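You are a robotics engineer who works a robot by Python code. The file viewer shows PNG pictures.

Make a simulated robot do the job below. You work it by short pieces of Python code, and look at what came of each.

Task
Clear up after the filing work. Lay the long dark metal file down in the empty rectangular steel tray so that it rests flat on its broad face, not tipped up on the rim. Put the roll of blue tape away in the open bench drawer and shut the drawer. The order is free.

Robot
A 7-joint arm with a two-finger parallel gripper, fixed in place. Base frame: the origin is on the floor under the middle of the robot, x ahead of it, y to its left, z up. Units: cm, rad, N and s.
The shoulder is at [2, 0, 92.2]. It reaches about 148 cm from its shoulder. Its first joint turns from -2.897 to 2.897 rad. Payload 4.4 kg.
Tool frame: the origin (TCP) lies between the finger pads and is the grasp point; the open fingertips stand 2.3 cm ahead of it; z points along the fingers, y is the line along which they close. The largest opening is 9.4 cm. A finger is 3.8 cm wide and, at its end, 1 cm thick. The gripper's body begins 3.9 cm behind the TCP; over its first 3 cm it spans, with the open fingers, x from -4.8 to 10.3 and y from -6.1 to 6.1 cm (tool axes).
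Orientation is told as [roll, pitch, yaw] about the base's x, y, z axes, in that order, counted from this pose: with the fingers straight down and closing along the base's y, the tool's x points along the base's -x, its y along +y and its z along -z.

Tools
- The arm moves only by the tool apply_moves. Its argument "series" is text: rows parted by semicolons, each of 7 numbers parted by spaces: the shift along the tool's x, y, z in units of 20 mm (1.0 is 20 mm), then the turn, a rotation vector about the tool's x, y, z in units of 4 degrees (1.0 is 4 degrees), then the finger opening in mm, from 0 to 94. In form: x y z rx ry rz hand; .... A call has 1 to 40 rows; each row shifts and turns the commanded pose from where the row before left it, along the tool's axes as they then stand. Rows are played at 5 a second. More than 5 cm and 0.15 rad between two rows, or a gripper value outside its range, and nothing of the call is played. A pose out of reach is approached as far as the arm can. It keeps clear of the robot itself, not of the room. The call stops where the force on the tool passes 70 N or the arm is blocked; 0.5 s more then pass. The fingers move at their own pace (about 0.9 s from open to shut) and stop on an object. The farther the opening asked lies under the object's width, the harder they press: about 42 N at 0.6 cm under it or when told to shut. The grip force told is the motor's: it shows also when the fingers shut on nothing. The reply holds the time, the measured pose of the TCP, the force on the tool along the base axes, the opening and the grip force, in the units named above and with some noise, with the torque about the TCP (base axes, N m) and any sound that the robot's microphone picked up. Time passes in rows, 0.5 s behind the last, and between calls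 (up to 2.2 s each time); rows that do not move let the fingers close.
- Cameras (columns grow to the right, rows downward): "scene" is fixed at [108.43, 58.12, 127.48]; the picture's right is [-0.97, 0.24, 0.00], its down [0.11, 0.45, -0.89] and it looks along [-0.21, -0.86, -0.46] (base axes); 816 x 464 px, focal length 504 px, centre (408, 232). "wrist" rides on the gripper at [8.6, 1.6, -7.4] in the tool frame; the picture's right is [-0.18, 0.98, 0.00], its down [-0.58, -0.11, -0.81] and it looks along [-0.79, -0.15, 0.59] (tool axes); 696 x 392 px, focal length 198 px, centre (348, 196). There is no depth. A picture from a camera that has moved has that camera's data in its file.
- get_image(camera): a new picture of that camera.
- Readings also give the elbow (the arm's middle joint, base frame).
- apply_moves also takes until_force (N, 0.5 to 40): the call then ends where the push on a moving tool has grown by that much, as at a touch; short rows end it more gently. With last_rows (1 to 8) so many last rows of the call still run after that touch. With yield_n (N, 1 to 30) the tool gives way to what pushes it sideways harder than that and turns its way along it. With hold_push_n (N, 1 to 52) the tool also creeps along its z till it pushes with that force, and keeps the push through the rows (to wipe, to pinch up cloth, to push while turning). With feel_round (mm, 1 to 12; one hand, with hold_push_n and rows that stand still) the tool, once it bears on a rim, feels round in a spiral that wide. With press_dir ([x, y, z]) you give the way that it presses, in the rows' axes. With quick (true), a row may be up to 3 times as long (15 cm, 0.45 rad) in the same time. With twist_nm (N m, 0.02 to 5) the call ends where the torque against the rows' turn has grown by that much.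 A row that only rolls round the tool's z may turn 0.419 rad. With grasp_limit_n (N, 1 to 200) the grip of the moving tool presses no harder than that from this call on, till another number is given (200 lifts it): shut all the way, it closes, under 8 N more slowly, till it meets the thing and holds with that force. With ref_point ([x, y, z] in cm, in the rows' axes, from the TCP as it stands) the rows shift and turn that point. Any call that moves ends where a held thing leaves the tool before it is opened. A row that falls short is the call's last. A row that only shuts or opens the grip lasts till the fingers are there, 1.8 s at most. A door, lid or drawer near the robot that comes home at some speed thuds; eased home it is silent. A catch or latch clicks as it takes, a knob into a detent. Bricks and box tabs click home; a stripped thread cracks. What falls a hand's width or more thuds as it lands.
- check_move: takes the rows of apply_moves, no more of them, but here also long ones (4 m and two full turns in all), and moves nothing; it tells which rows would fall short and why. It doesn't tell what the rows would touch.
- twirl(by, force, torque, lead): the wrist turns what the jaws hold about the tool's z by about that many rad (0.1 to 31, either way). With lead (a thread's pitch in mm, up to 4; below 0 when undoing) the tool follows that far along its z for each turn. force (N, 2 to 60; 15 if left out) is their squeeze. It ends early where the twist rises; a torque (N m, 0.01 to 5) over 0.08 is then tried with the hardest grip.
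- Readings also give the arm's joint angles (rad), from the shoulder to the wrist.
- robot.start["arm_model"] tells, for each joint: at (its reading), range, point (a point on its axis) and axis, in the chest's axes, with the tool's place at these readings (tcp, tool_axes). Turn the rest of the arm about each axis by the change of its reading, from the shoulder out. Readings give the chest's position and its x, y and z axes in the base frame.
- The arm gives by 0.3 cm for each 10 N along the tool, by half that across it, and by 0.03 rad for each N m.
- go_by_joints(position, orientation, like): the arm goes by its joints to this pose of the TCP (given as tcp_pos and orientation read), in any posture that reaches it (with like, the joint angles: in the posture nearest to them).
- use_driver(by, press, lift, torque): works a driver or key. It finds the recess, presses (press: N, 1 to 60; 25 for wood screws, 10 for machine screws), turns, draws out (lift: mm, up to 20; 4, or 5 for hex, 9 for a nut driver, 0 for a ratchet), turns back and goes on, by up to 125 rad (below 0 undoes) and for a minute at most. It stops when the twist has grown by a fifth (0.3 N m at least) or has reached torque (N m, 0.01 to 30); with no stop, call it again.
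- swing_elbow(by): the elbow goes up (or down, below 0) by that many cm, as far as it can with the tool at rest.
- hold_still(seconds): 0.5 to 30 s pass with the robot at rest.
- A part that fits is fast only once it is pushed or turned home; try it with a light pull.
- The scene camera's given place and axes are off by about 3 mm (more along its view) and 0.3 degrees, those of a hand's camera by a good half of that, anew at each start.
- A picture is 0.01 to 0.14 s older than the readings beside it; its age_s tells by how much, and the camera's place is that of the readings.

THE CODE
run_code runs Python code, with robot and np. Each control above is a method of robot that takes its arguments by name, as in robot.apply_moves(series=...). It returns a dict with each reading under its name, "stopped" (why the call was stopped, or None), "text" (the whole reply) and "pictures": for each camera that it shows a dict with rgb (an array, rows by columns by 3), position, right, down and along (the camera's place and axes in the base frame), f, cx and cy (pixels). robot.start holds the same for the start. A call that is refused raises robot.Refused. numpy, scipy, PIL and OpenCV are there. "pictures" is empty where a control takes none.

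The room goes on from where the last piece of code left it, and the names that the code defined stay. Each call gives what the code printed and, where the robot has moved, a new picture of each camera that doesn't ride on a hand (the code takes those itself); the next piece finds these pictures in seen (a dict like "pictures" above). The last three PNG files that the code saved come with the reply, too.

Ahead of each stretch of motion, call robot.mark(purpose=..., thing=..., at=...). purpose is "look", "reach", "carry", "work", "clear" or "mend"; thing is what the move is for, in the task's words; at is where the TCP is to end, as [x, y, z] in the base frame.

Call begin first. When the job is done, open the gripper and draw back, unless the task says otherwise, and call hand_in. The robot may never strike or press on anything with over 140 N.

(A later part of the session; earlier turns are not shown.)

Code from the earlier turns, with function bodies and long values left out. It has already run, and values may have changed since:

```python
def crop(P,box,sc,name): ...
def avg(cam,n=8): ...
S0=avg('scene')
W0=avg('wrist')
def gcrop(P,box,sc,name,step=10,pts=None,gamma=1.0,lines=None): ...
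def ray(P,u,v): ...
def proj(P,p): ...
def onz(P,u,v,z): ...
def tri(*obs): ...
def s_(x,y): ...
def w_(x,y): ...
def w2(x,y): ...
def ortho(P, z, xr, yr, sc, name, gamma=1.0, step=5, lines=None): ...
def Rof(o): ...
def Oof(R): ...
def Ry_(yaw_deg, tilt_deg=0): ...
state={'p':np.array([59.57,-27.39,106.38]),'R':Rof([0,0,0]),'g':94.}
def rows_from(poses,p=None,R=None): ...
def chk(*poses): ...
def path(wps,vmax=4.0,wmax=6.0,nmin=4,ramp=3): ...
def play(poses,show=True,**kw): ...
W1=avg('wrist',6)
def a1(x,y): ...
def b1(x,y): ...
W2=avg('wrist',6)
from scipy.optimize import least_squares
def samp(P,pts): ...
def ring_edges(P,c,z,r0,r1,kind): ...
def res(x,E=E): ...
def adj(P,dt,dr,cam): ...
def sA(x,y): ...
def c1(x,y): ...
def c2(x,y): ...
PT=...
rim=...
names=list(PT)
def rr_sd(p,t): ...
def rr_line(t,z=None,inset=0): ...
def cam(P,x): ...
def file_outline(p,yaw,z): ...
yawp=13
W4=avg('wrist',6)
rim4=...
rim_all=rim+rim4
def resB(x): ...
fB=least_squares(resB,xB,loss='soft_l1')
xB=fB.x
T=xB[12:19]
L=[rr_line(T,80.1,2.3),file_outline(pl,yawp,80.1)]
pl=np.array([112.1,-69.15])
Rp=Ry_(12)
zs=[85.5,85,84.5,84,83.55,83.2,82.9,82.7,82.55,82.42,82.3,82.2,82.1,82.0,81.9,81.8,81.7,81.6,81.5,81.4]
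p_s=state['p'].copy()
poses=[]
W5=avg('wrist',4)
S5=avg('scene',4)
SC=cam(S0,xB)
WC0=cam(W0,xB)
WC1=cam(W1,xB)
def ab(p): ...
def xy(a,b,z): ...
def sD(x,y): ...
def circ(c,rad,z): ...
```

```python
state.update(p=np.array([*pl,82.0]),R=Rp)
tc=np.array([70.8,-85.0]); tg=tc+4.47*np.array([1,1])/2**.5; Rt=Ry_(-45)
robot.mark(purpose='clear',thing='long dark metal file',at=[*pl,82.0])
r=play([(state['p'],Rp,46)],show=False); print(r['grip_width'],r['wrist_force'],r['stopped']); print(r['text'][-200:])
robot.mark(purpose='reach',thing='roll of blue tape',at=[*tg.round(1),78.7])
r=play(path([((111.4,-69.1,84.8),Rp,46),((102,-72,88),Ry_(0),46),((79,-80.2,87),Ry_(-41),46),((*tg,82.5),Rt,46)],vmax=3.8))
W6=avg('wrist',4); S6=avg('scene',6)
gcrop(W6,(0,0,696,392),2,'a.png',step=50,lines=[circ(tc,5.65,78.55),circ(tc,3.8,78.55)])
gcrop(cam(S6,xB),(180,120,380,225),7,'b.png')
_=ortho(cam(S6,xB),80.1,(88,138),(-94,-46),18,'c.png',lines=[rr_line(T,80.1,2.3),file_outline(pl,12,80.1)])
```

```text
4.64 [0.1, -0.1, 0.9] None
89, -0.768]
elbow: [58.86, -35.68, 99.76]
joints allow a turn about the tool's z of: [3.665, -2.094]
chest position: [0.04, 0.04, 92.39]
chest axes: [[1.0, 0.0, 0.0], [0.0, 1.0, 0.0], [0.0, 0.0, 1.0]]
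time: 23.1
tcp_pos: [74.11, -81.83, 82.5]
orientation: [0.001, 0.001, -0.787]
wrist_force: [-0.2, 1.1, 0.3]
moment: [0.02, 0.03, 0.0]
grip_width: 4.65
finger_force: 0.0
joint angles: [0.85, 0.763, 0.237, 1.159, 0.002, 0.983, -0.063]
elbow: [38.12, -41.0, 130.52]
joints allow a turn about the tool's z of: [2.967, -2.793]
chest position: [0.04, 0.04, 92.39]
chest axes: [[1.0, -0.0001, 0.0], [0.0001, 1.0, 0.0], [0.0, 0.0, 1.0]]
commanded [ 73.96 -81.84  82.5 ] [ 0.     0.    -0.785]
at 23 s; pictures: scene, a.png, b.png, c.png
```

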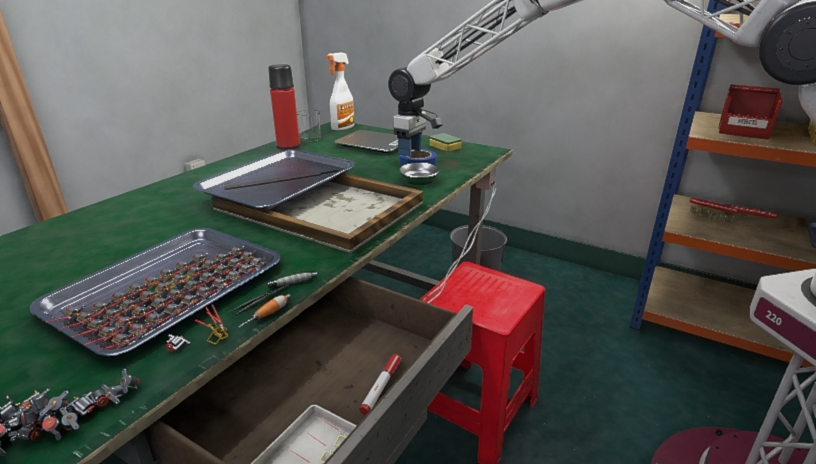

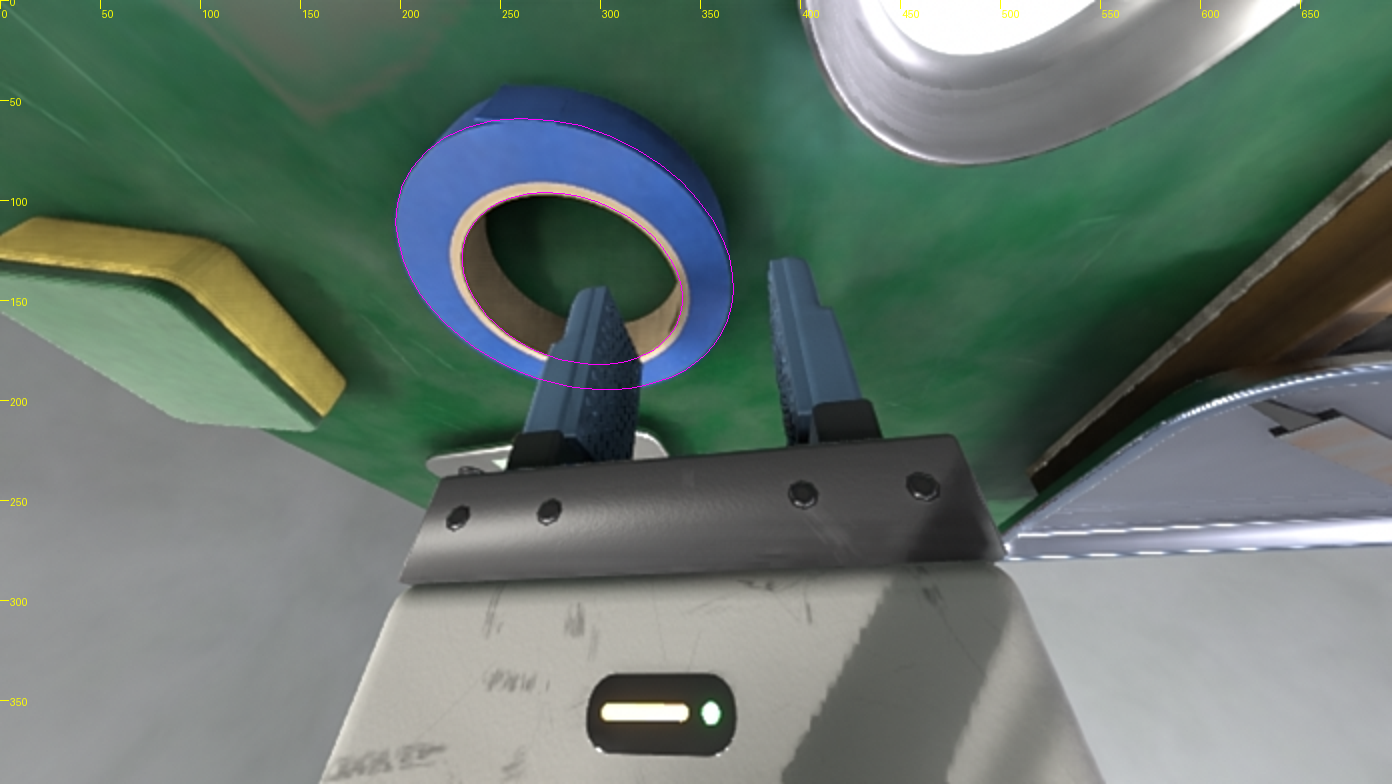

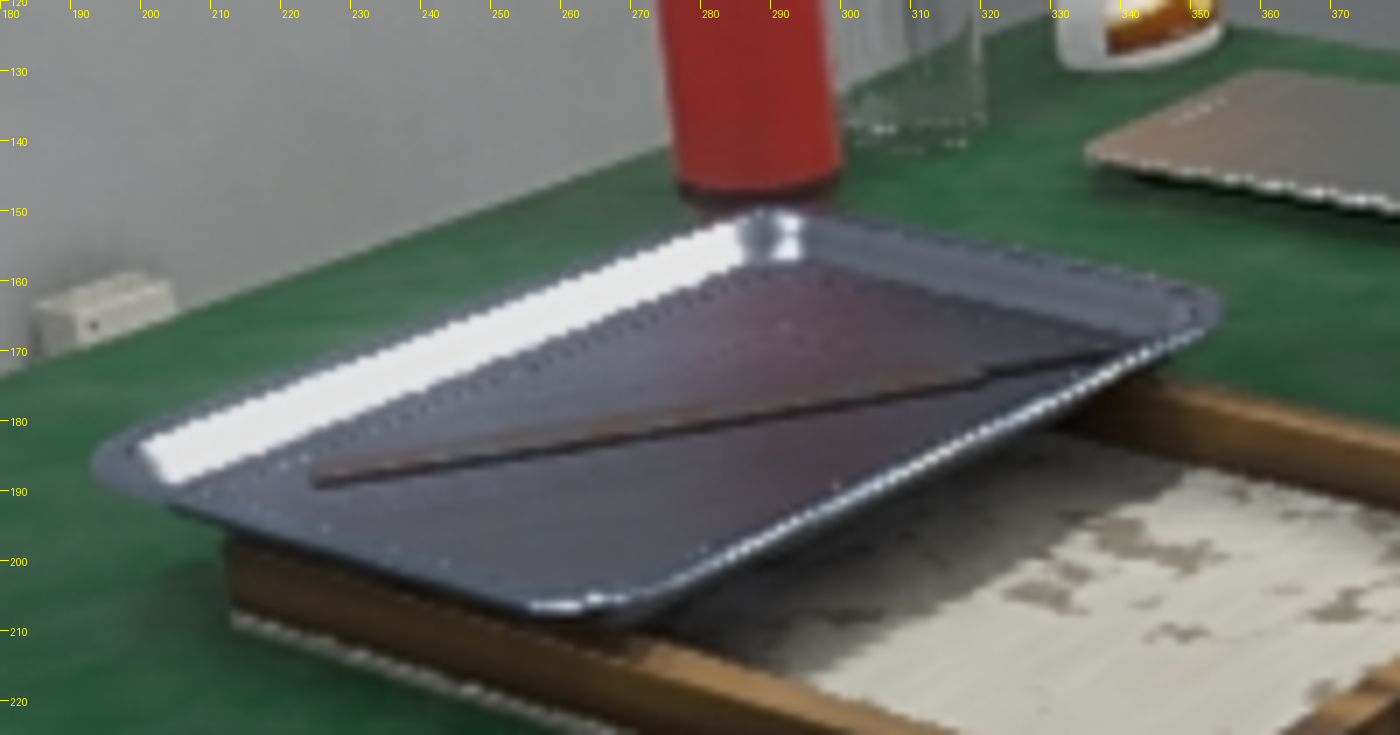

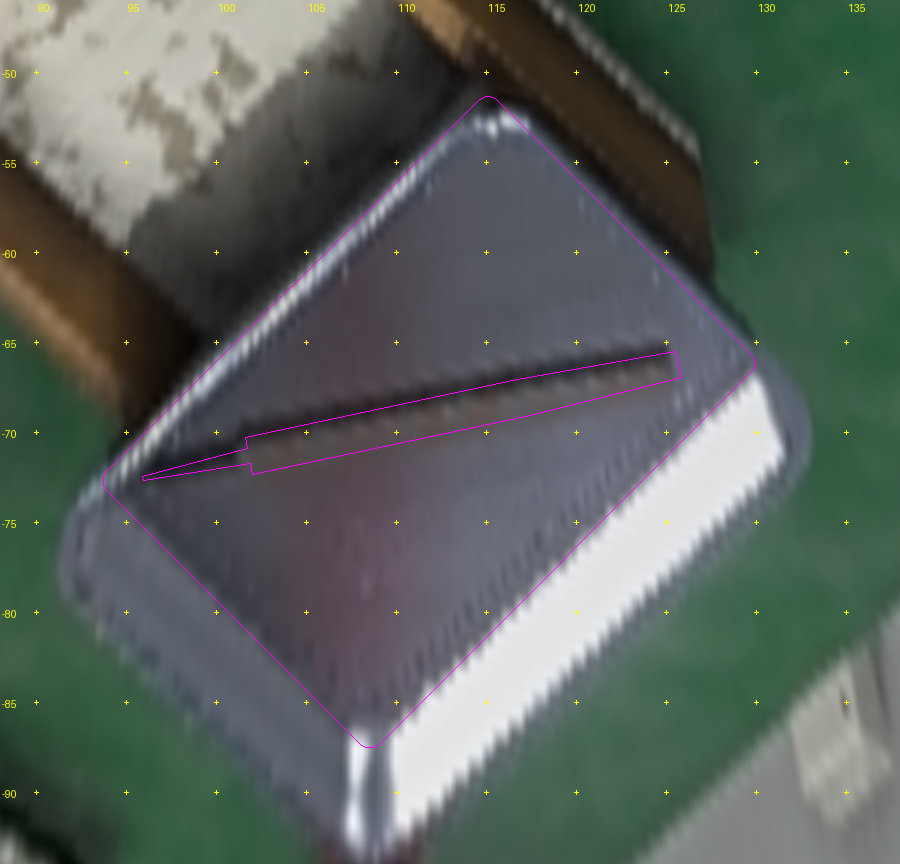

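```python
tg2=tg+[-0.1,-0.05]
poses=path([((*tg2,78.75),Rt,46)],vmax=1.2,ramp=1)
r=play(poses+[(poses[-1][0],Rt,0)])
W7=avg('wrist',3)
gcrop(W7,(0,0,696,392),2,'a.png',step=50,lines=[circ(tc,5.65,78.55),circ(tc,3.8,78.55)])
```

```text
time: 25.6
tcp_pos: [73.9, -81.9, 78.68]
orientation: [0.0, 0.0, -0.786]
wrist_force: [-0.6, 1.1, 0.3]
moment: [0.02, -0.06, -0.02]
grip_width: 2.13
finger_force: 41.6
joint angles: [0.85, 0.785, 0.255, 1.157, 0.0, 0.944, -0.065]
elbow: [38.56, -41.88, 128.98]
joints allow a turn about the tool's z of: [2.967, -2.793]
chest position: [0.04, 0.04, 92.39]
chest axes: [[1.0, 0.0, 0.0], [0.0, 1.0, 0.0], [0.0, 0.0, 1.0]]
commanded [ 73.86 -81.89  78.75] [ 0.     0.    -0.785]
at 26 s; pictures: scene, a.png
```

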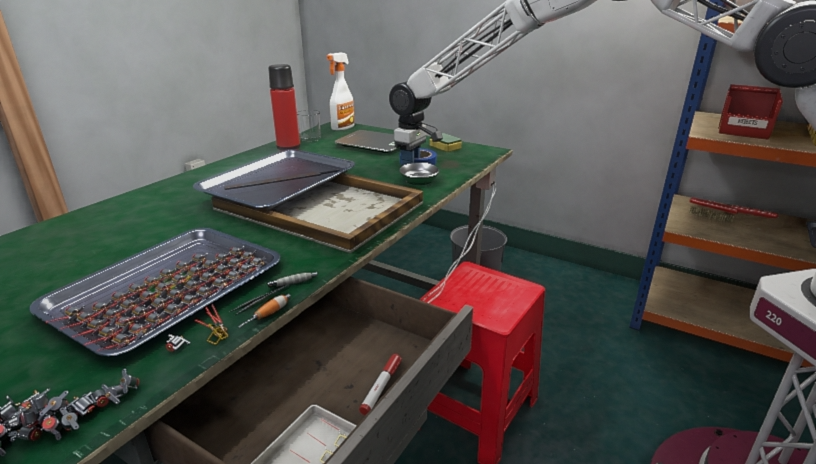

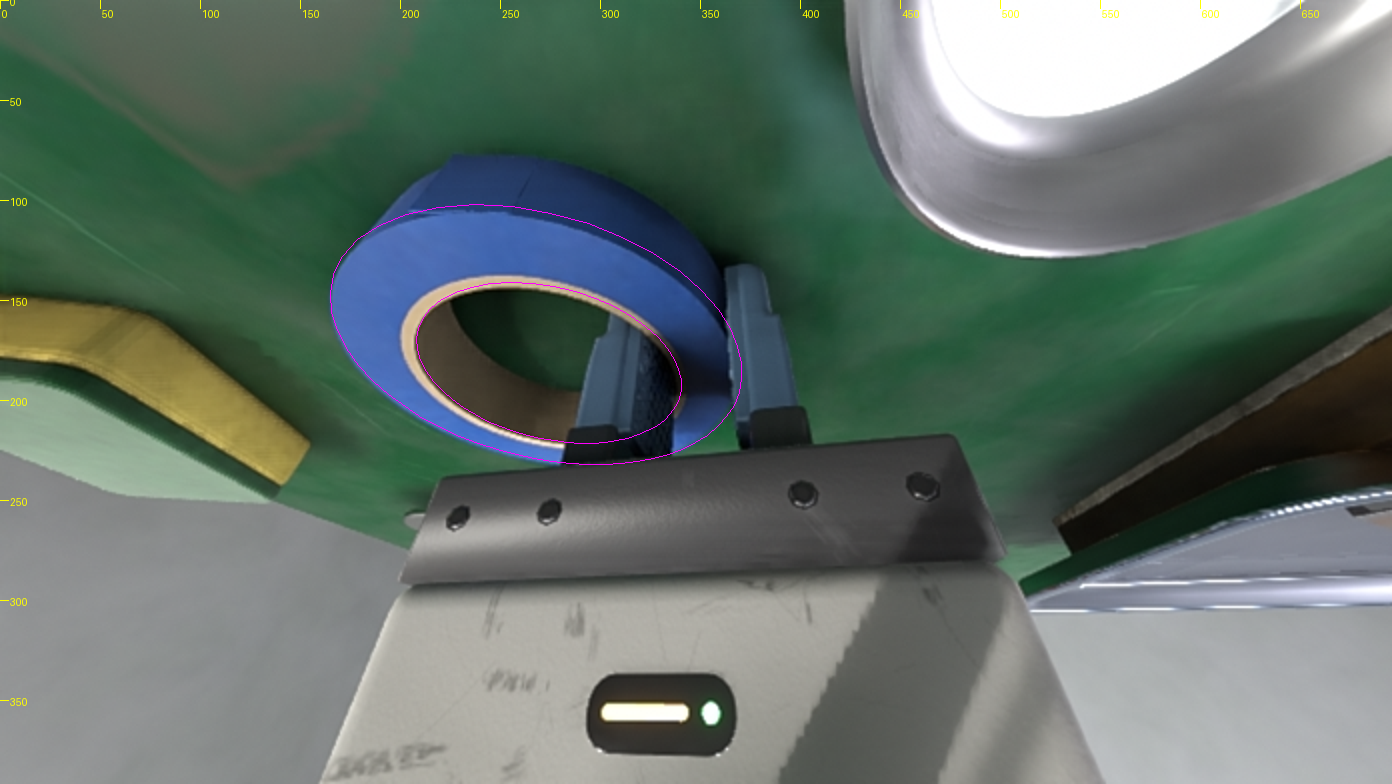

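```python
print(ab(state['p']))
dp=xy(68,82.3,68.0)
robot.mark(purpose='carry',thing='roll of blue tape',at=dp.round(1).tolist())
poses=path([(xy(-5.5,110,82.5),Rt,0),(xy(3,106,87),Rt,0),(xy(54,84,86),Rt,0),(xy(66.5,82.1,82),Rt,0),(xy(68,82,78),Rt,0)],vmax=4.0,ramp=3)
print(np.array([ab(p[0]) for p in poses]))
r=play(poses)
W8=avg('wrist',4); S8=avg('scene',4)
L=[circ(xy(63.5,82.4,0),5.65,65.3),[xy(a,90.2,76) for a in range(45,100,5)]]
gcrop(W8,(0,0,696,392),2,'a.png',step=50,lines=L,gamma=0.8)
gcrop(cam(S8,xB),(200,130,520,464),3,'b.png',step=50,lines=L,gamma=0.8)
```

```text
[ -5.68 110.13  78.75]
[[ -5.67 110.12  79.71]
 [ -5.58 110.06  81.62]
 [ -4.52 109.5   84.1 ]
 [ -1.49 108.07  85.94]
 [  1.86 106.52  86.91]
 [  5.34 104.92  87.  ]
 [  8.8  103.29  86.99]
 [ 12.25 101.63  86.97]
 [ 15.7   99.96  86.95]
 [ 19.15  98.29  86.92]
 [ 22.6   96.63  86.87]
 [ 26.06  94.99  86.82]
 [ 29.54  93.38  86.76]
 [ 33.03  91.81  86.69]
 [ 36.54  90.28  86.61]
 [ 40.08  88.82  86.51]
 [ 43.64  87.42  86.4 ]
 [ 47.24  86.12  86.28]
 [ 50.88  84.92  86.14]
 [ 54.55  83.85  85.97]
 [ 58.26  83.1   85.44]
 [ 61.93  82.58  84.46]
 [ 65.39  82.2   82.89]
 [ 67.22  82.04  80.76]
 [ 67.8   82.    78.94]
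 [ 68.    82.    78.  ]]
time: 31.2
tcp_pos: [106.15, -10.13, 77.95]
orientation: [0.002, 0.0, -0.786]
wrist_force: [0.1, -0.2, -1.3]
moment: [0.01, -0.02, -0.02]
grip_width: 2.12
finger_force: 41.2
joint angles: [0.096, 0.719, 0.286, 1.258, 0.002, 0.878, 0.689]
elbow: [55.18, -5.26, 131.68]
joints allow a turn about the tool's z of: [2.269, -3.665]
chest position: [0.04, 0.04, 92.39]
chest axes: [[1.0, 0.0001, 0.0], [-0.0001, 1.0, 0.0], [0.0, 0.0, 1.0]]
commanded [106.07  -9.9   78.  ] [ 0.     0.    -0.785]
at 31 s; pictures: scene, a.png, b.png
```

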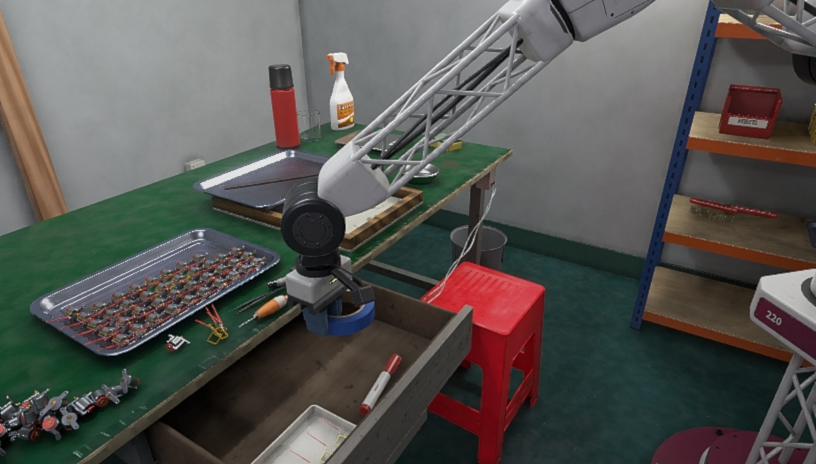

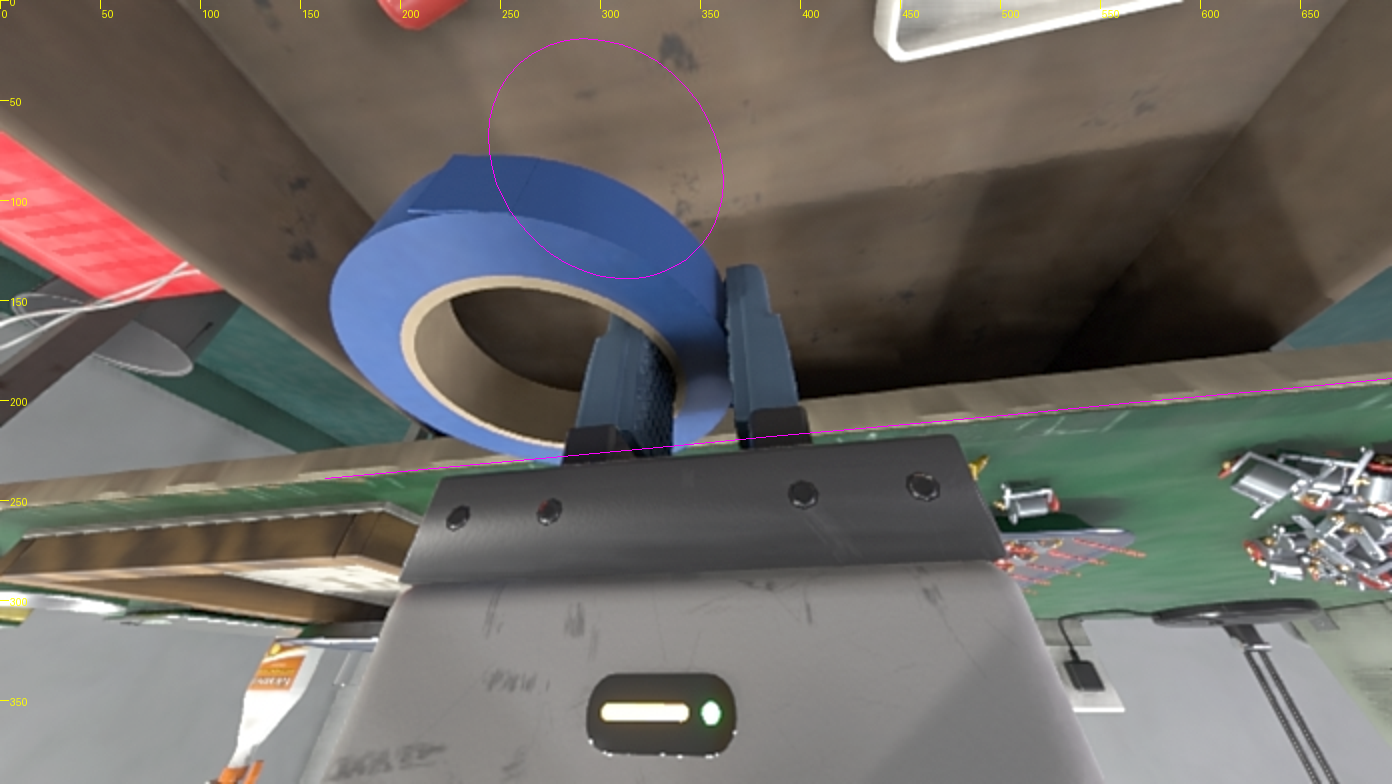

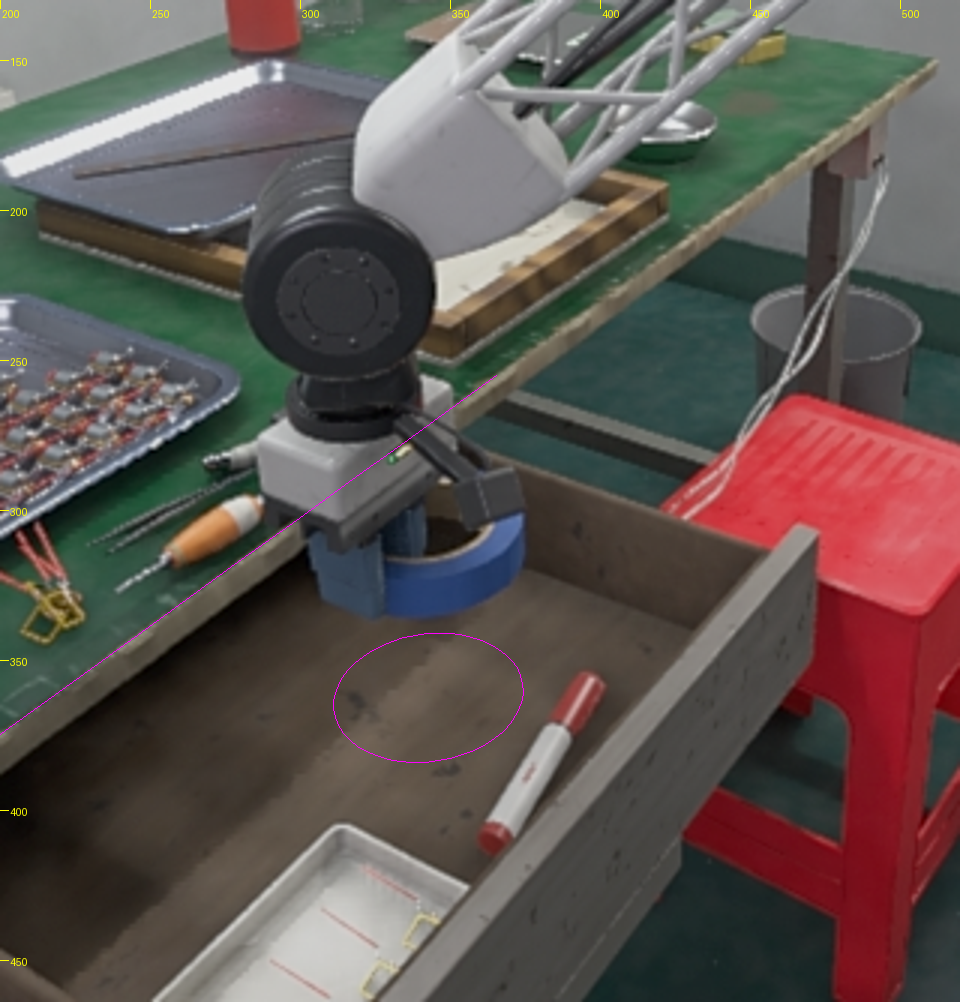

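```python
fl=tri(sD(875,547),(W8,338,26)); print('floor stain',ab(fl[0]),fl[1])
zf=fl[0][2]
assert 64<zf<66.5
zt=zf+2.7
r=play(path([(xy(68,82,zt+1.3),Rt,0)],vmax=1.8,ramp=1),show=False); print(r['tcp_pos'],r['wrist_force'],r['stopped'])
assert r['stopped'] is None and abs(r['wrist_force'][2])<4
r=play([(xy(68,82,zt+d),Rt,0) for d in [0.95,0.65,0.45,0.3,0.15,0,-0.12,-0.24,-0.36,-0.48,-0.6,-0.72,-0.84,-0.96]],until_force=3.5)
W9=avg('wrist',4); S9=avg('scene',4)
gcrop(W9,(0,0,696,392),2,'a.png',step=50,gamma=0.7)
gcrop(cam(S9,xB),(200,200,520,464),3.5,'b.png',step=50,gamma=0.8)
```

```text
floor stain [67.85 77.87 65.13] [0.06, 0.06]
[106.11, -9.95, 69.22] [-1.0, -1.4, -1.0] None
time: 35.6
tcp_pos: [106.13, -9.99, 67.51]
orientation: [0.0, 0.0, -0.786]
wrist_force: [0.0, 0.5, 0.8]
moment: [0.04, 0.0, 0.02]
grip_width: 2.12
finger_force: 41.9
joint angles: [0.096, 0.803, 0.325, 1.227, 0.0, 0.787, 0.691]
elbow: [58.68, -5.42, 125.8]
joints allow a turn about the tool's z of: [2.269, -3.665]
chest position: [0.04, 0.04, 92.39]
chest axes: [[1.0, 0.0, 0.0], [0.0, 1.0, 0.0], [0.0, 0.0, 1.0]]
stopped in row 12: the force on the tool changed by as much as was asked; the commanded pose now lies on the row's line, as far along as the tool got
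commanded [106.13  -9.99  67.51] [ 0.     0.    -0.786]
at 36 s; pictures: scene, a.png, b.png
```

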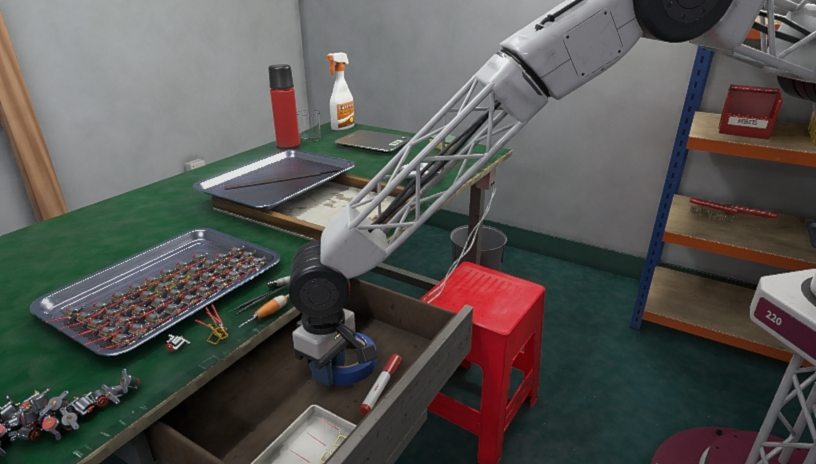

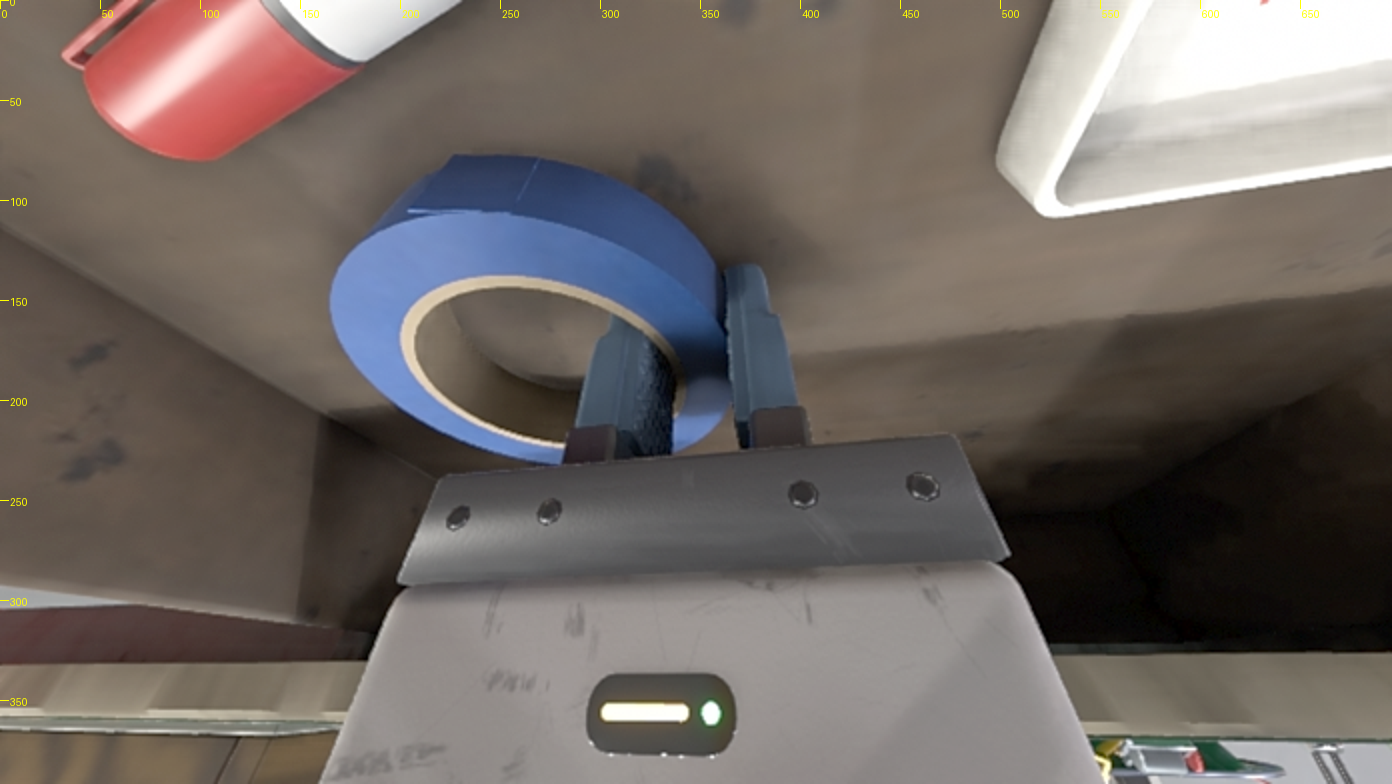

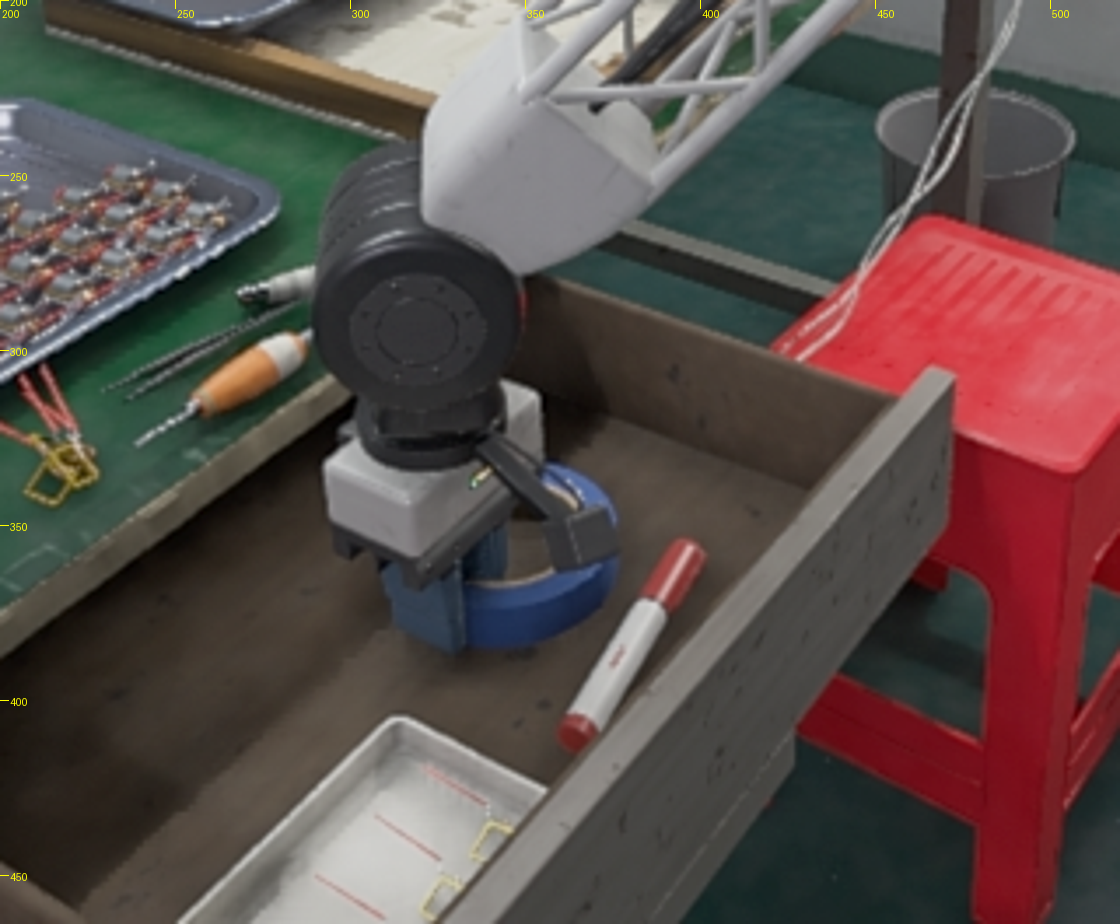

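```python
state.update(p=xy(68,82,67.51),R=Rt)
for z in (64,66,68,70): print('runner corner',ab(onz(WC0,250+520/5,80+416/5,z)), ab(onz(*sD(95,850),z)))
sv=dict(state); state['g']=40.
Rd=Ry_(-45,60)
out=path([(xy(68,82,71.5),Rt,40),(xy(68.3,79,77.5),Ry_(-45,2),32),(xy(69.5,67,80),Ry_(-45,22),10),(xy(70.5,58.5,76),Ry_(-45,46),0),(xy(71,59.3,68.8),Rd,0)],vmax=3.0,wmax=6,ramp=3)
hand=[(-1.9,2.3),(1.9,2.3),(2.5,-3.9),(10.3,-3.9),(10.3,-9),(-5.5,-9),(-5.5,-3.9),(-1.9,-3.9),(-1.9,2.3)]
hp=np.concatenate([np.linspace(hand[i],hand[i+1],12) for i in range(len(hand)-1)])
def boxd(b,z,B): return np.hypot(max(B[0]-b,0,b-B[1]),max(B[2]-z,0,z-B[3]))
for p,R,g in out:
    q=[ab(p+R@np.array([x,0,z])) for x,z in hp]
    print(ab(p),round(g),round(min(boxd(c[1],c[2],(64.6,68,60,73.9)) for c in q),1),round(min(boxd(c[1],c[2],(90.1,120,74,76)) for c in q),1))
print(robot.check_move(series=rows_from(out+[(xy(71,b,68.8),Rd,0) for b in (65,70,75,80,85,91)]))['text'])
state.update(sv)
```

```text
runner corner [47.   92.74 64.  ] [93.85 93.63 64.  ]
runner corner [45.82 91.18 66.  ] [94.59 91.81 66.  ]
runner corner [44.64 89.62 68.  ] [95.33 89.98 68.  ]
runner corner [43.47 88.06 70.  ] [96.07 88.15 70.  ]
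[68.   82.   68.23] 40 3.7 2.6
[68.   82.   69.67] 40 3.7 2.6
[68.   81.99 71.83] 40 4.1 2.6
[68.08 81.2  74.59] 36 5.3 4.3
[68.24 79.63 76.99] 33 6.8 7.2
[68.48 77.17 78.31] 28 7.2 10.4
[68.75 74.41 79.07] 23 5.6 13.5
[69.03 71.59 79.6 ] 18 3.8 16.2
[69.31 68.74 79.93] 13 3.2 19.0
[69.61 66.03 79.95] 9 3.2 21.6
[69.92 63.33 79.42] 7 3.1 24.1
[70.22 60.78 78.43] 4 3.6 26.5
[70.44 58.99 77.13] 2 3.8 28.2
[70.5 58.5 75.6] 0 3.5 28.6
[70.59 58.63 73.05] 0 3.0 28.5
[70.75 58.88 70.91] 0 2.7 28.4
[70.91 59.14 69.5 ] 0 2.5 28.3
[71.  59.3 68.8] 0 2.4 28.3
every row is in reach
at 36 s; pictures: scene
```

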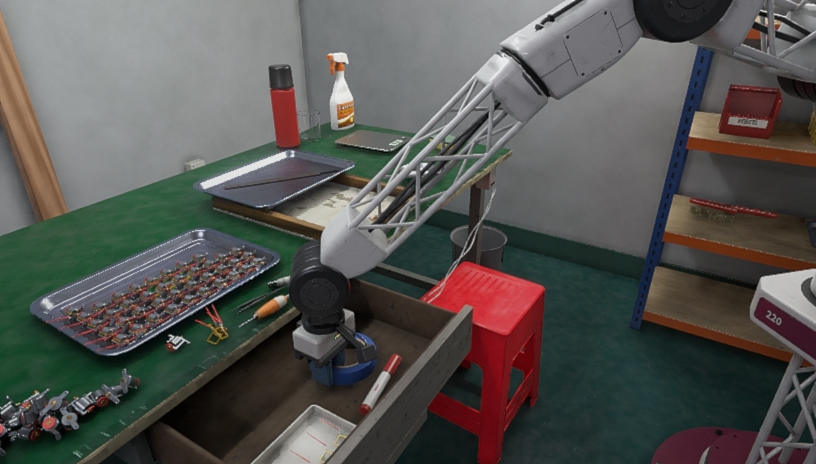

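```python
robot.mark(purpose='clear',thing='roll of blue tape',at=state['p'].round(1).tolist())
r=play([(state['p'],Rt,40)],show=False); print(r['grip_width'],r['wrist_force'],r['stopped'])
assert r['grip_width']>3.5
robot.mark(purpose='reach',thing='bench drawer',at=xy(71,59.5,68.8).round(1).tolist())
out=path([(xy(68,82,71.8),Rt,40),(xy(68.3,79,78),Ry_(-45,2),32),(xy(69.5,67,80.6),Ry_(-45,22),10),(xy(70.5,58.3,76.3),Ry_(-45,46),0),(xy(71,59.5,68.8),Rd,0)],vmax=3.0,wmax=6,ramp=3)
r=play(out)
W10=avg('wrist',4); S10=avg('scene',4)
gcrop(W10,(0,0,696,392),2,'a.png',step=50,gamma=0.7,lines=[[xy(a,64.65,64.15) for a in range(48,96,2)]])
gcrop(cam(S10,xB),(250,200,620,464),3.5,'b.png',step=50,gamma=0.8)
```

```text
4.02 [0.1, -0.1, 0.4] None
time: 40.4
tcp_pos: [92.33, 8.16, 68.92]
orientation: [0.009, -1.044, -0.796]
wrist_force: [0.5, -0.4, 0.0]
moment: [-0.01, -0.01, 0.02]
grip_width: 0.0
finger_force: 31.6
joint angles: [-0.232, 0.349, 0.937, 1.314, -1.745, 0.845, 2.52]
elbow: [46.18, 10.48, 128.98]
joints allow a turn about the tool's z of: [0.524, -5.585]
chest position: [0.04, 0.04, 92.39]
chest axes: [[1.0, 0.0001, 0.0], [-0.0001, 1.0, 0.0], [0.0, 0.0, 1.0]]
commanded [92.28  8.13 68.8 ] [ 0.    -1.047 -0.785]
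at 40 s; pictures: scene, a.png, b.png
```

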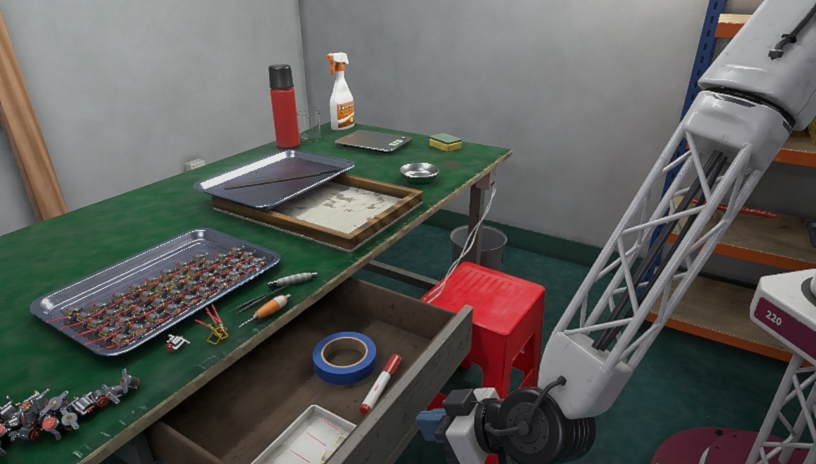

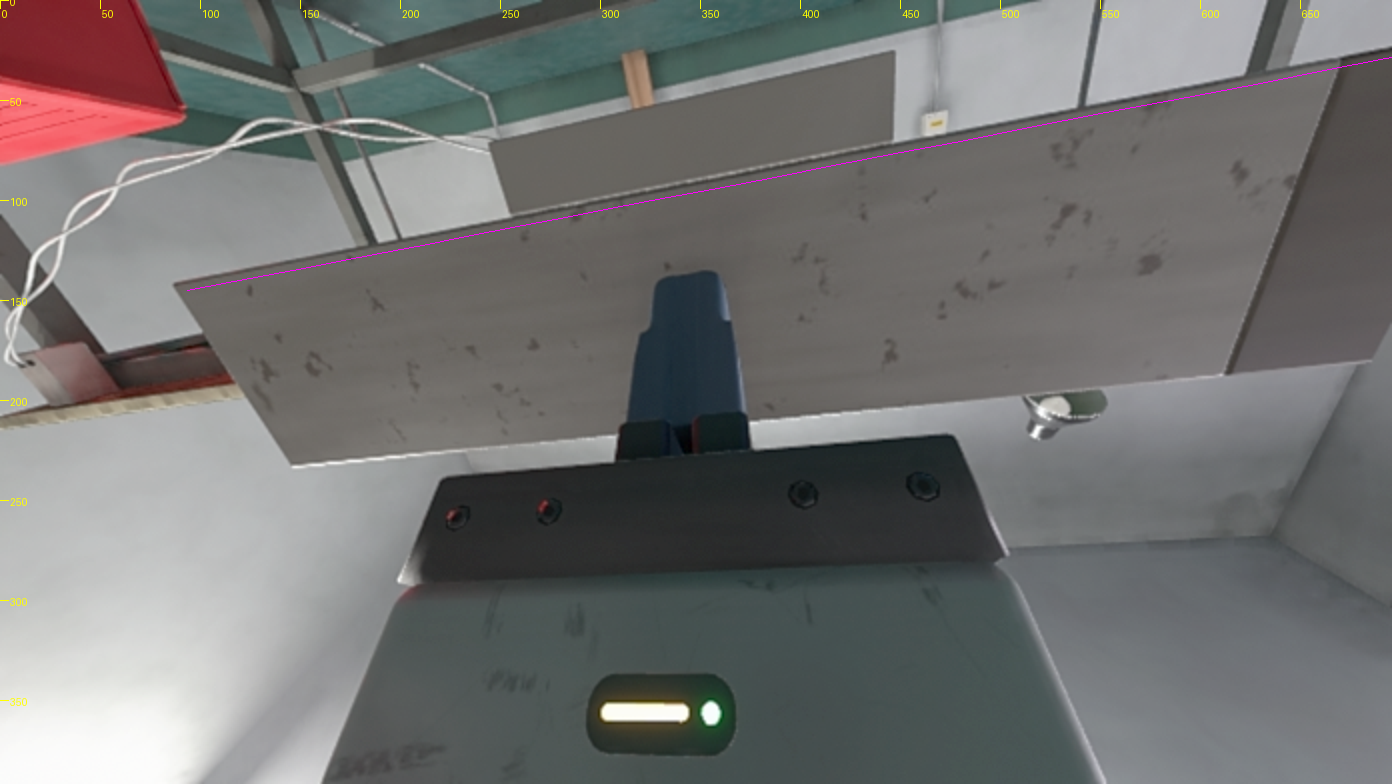

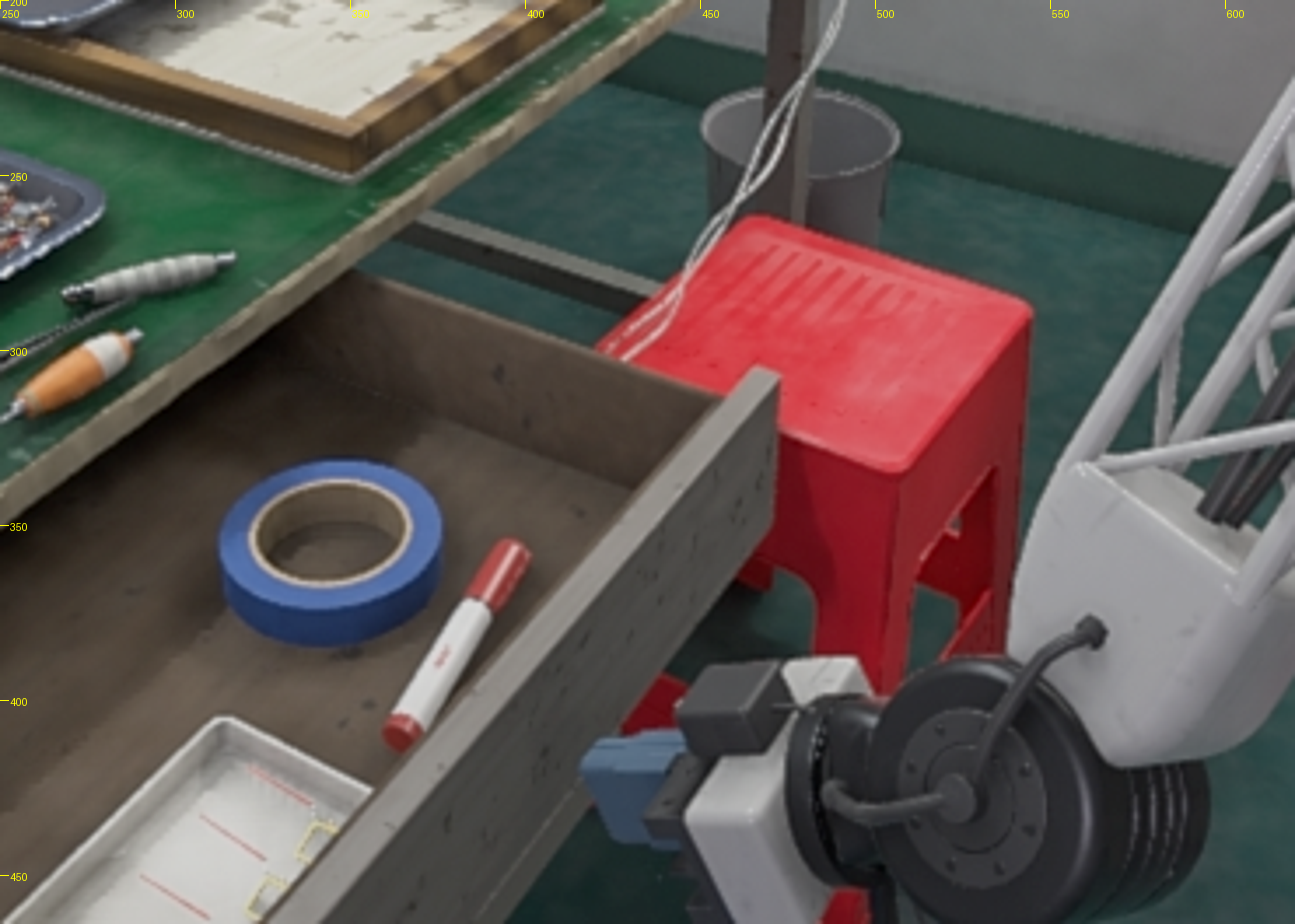

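```python
robot.mark(purpose='work',thing='bench drawer',at=xy(71,87.5,68.8).round(1).tolist())
st=[0.4,0.5,0.5,0.5,0.5,0.5,0.6,0.75,0.9,1.05,1.2,1.35,1.4,1.4,1.4,1.4,1.4,1.4,1.35,1.2,1.05,0.9,0.75,0.6,0.45,0.3]
bs=59.5+np.cumsum(st); print(bs[-1])
r=play([(xy(71,b,68.8),Rd,0) for b in bs])
W11=avg('wrist',4); S11=avg('scene',4)
gcrop(W11,(0,0,696,392),2,'a.png',step=50,gamma=0.7)
gcrop(cam(S11,xB),(100,200,470,464),3.5,'b.png',step=50,gamma=0.8)
```

```text
83.25
time: 45.9
tcp_pos: [109.06, -8.67, 68.79]
orientation: [0.008, -1.043, -0.793]
wrist_force: [-3.1, 4.3, -1.1]
moment: [-0.01, -0.03, 0.04]
grip_width: 0.0
finger_force: 31.1
joint angles: [-0.023, 0.574, 0.796, 1.075, -1.787, 0.693, 2.337]
elbow: [54.54, 1.47, 122.54]
joints allow a turn about the tool's z of: [1.222, -5.411]
chest position: [0.04, 0.04, 92.39]
chest axes: [[1.0, 0.0001, 0.0], [-0.0001, 1.0, 0.0], [0.0, 0.0, 1.0]]
commanded [109.07  -8.66  68.8 ] [ 0.    -1.047 -0.785]
at 46 s; pictures: scene, a.png, b.png
```

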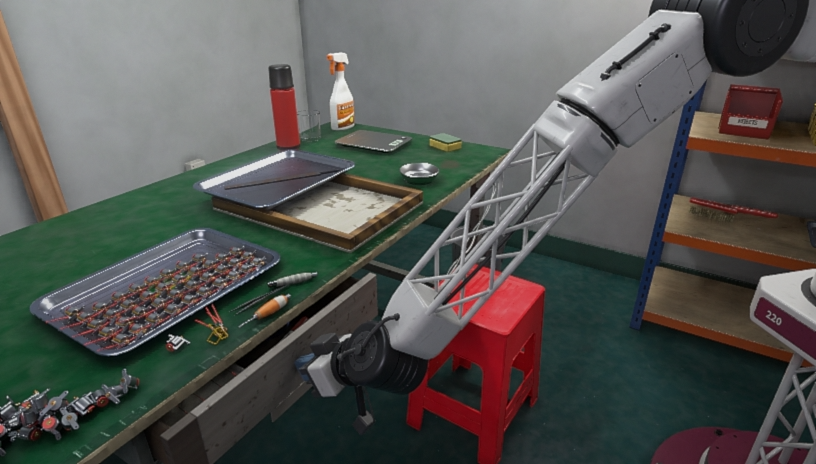

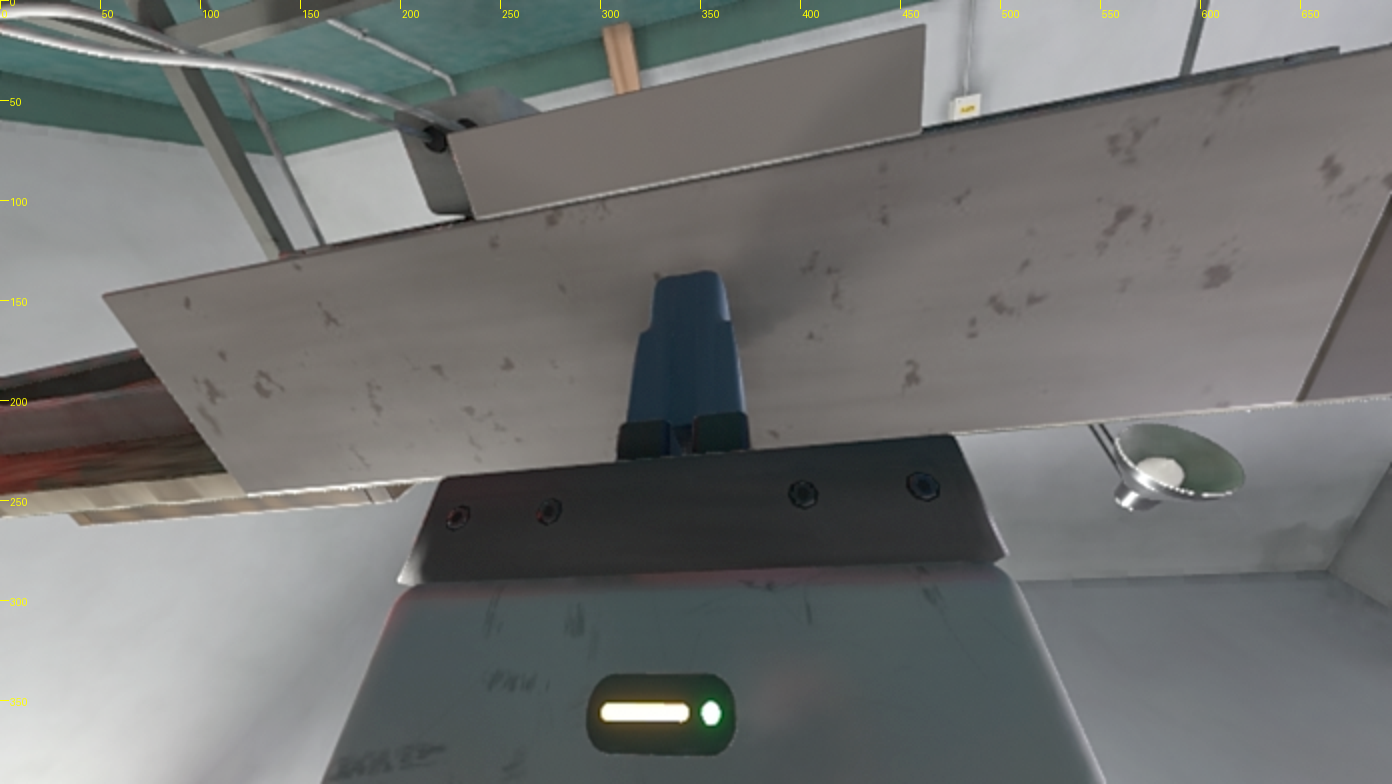

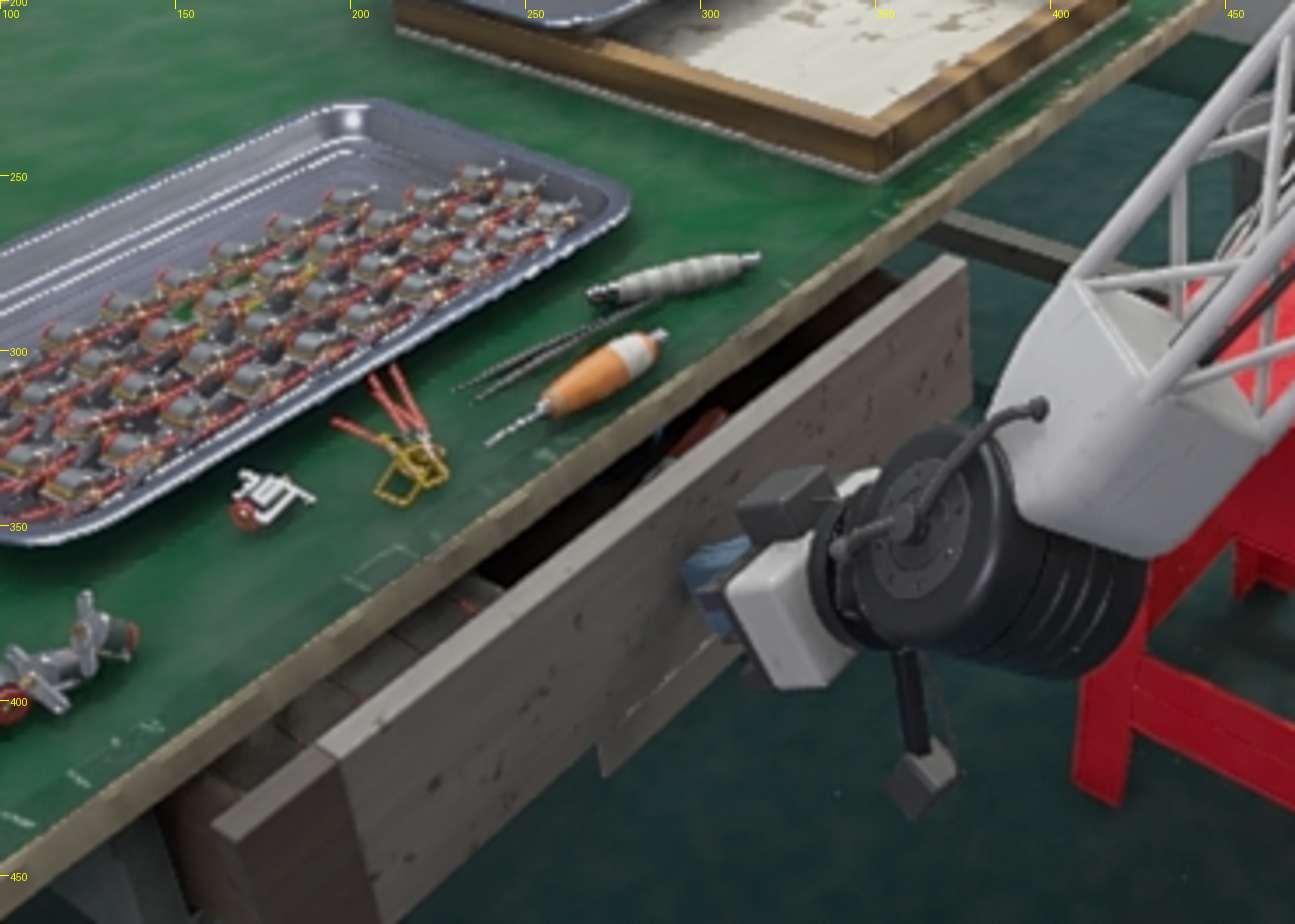

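```python
bs=83.25+np.cumsum([0.35,0.45,0.45,0.45,0.45,0.4,0.4,0.35,0.3]+[0.25]*14); print(bs[-1])
r=play([(xy(71,b,68.8),Rd,0) for b in bs],until_force=11)
print(ab(r['tcp_pos']))
W12=avg('wrist',4); S12=avg('scene',4)
gcrop(W12,(0,0,696,392),2,'a.png',step=50,gamma=0.7)
gcrop(cam(S12,xB),(100,240,420,464),4.5,'b.png',step=50,gamma=0.7)
```

```text
90.35
time: 48.7
tcp_pos: [111.54, -11.2, 68.88]
orientation: [0.009, -1.045, -0.797]
wrist_force: [-1.4, 0.2, 1.2]
moment: [-0.03, 0.01, 0.0]
grip_width: 0.0
finger_force: 31.8
joint angles: [0.003, 0.618, 0.77, 1.03, -1.777, 0.672, 2.299]
elbow: [55.73, -0.25, 121.21]
joints allow a turn about the tool's z of: [1.222, -5.411]
chest position: [0.04, 0.04, 92.39]
chest axes: [[1.0, -0.0001, 0.0], [0.0001, 1.0, 0.0], [0.0, 0.0, 1.0]]
heard: thud
stopped in row 11: the force on the tool changed by as much as was asked; the commanded pose now lies on the row's line, as far along as the tool got
commanded [111.54 -11.2   68.88] [ 0.009 -1.045 -0.797]
[70.95 86.79 68.88]
at 49 s; pictures: scene, a.png, b.png
```

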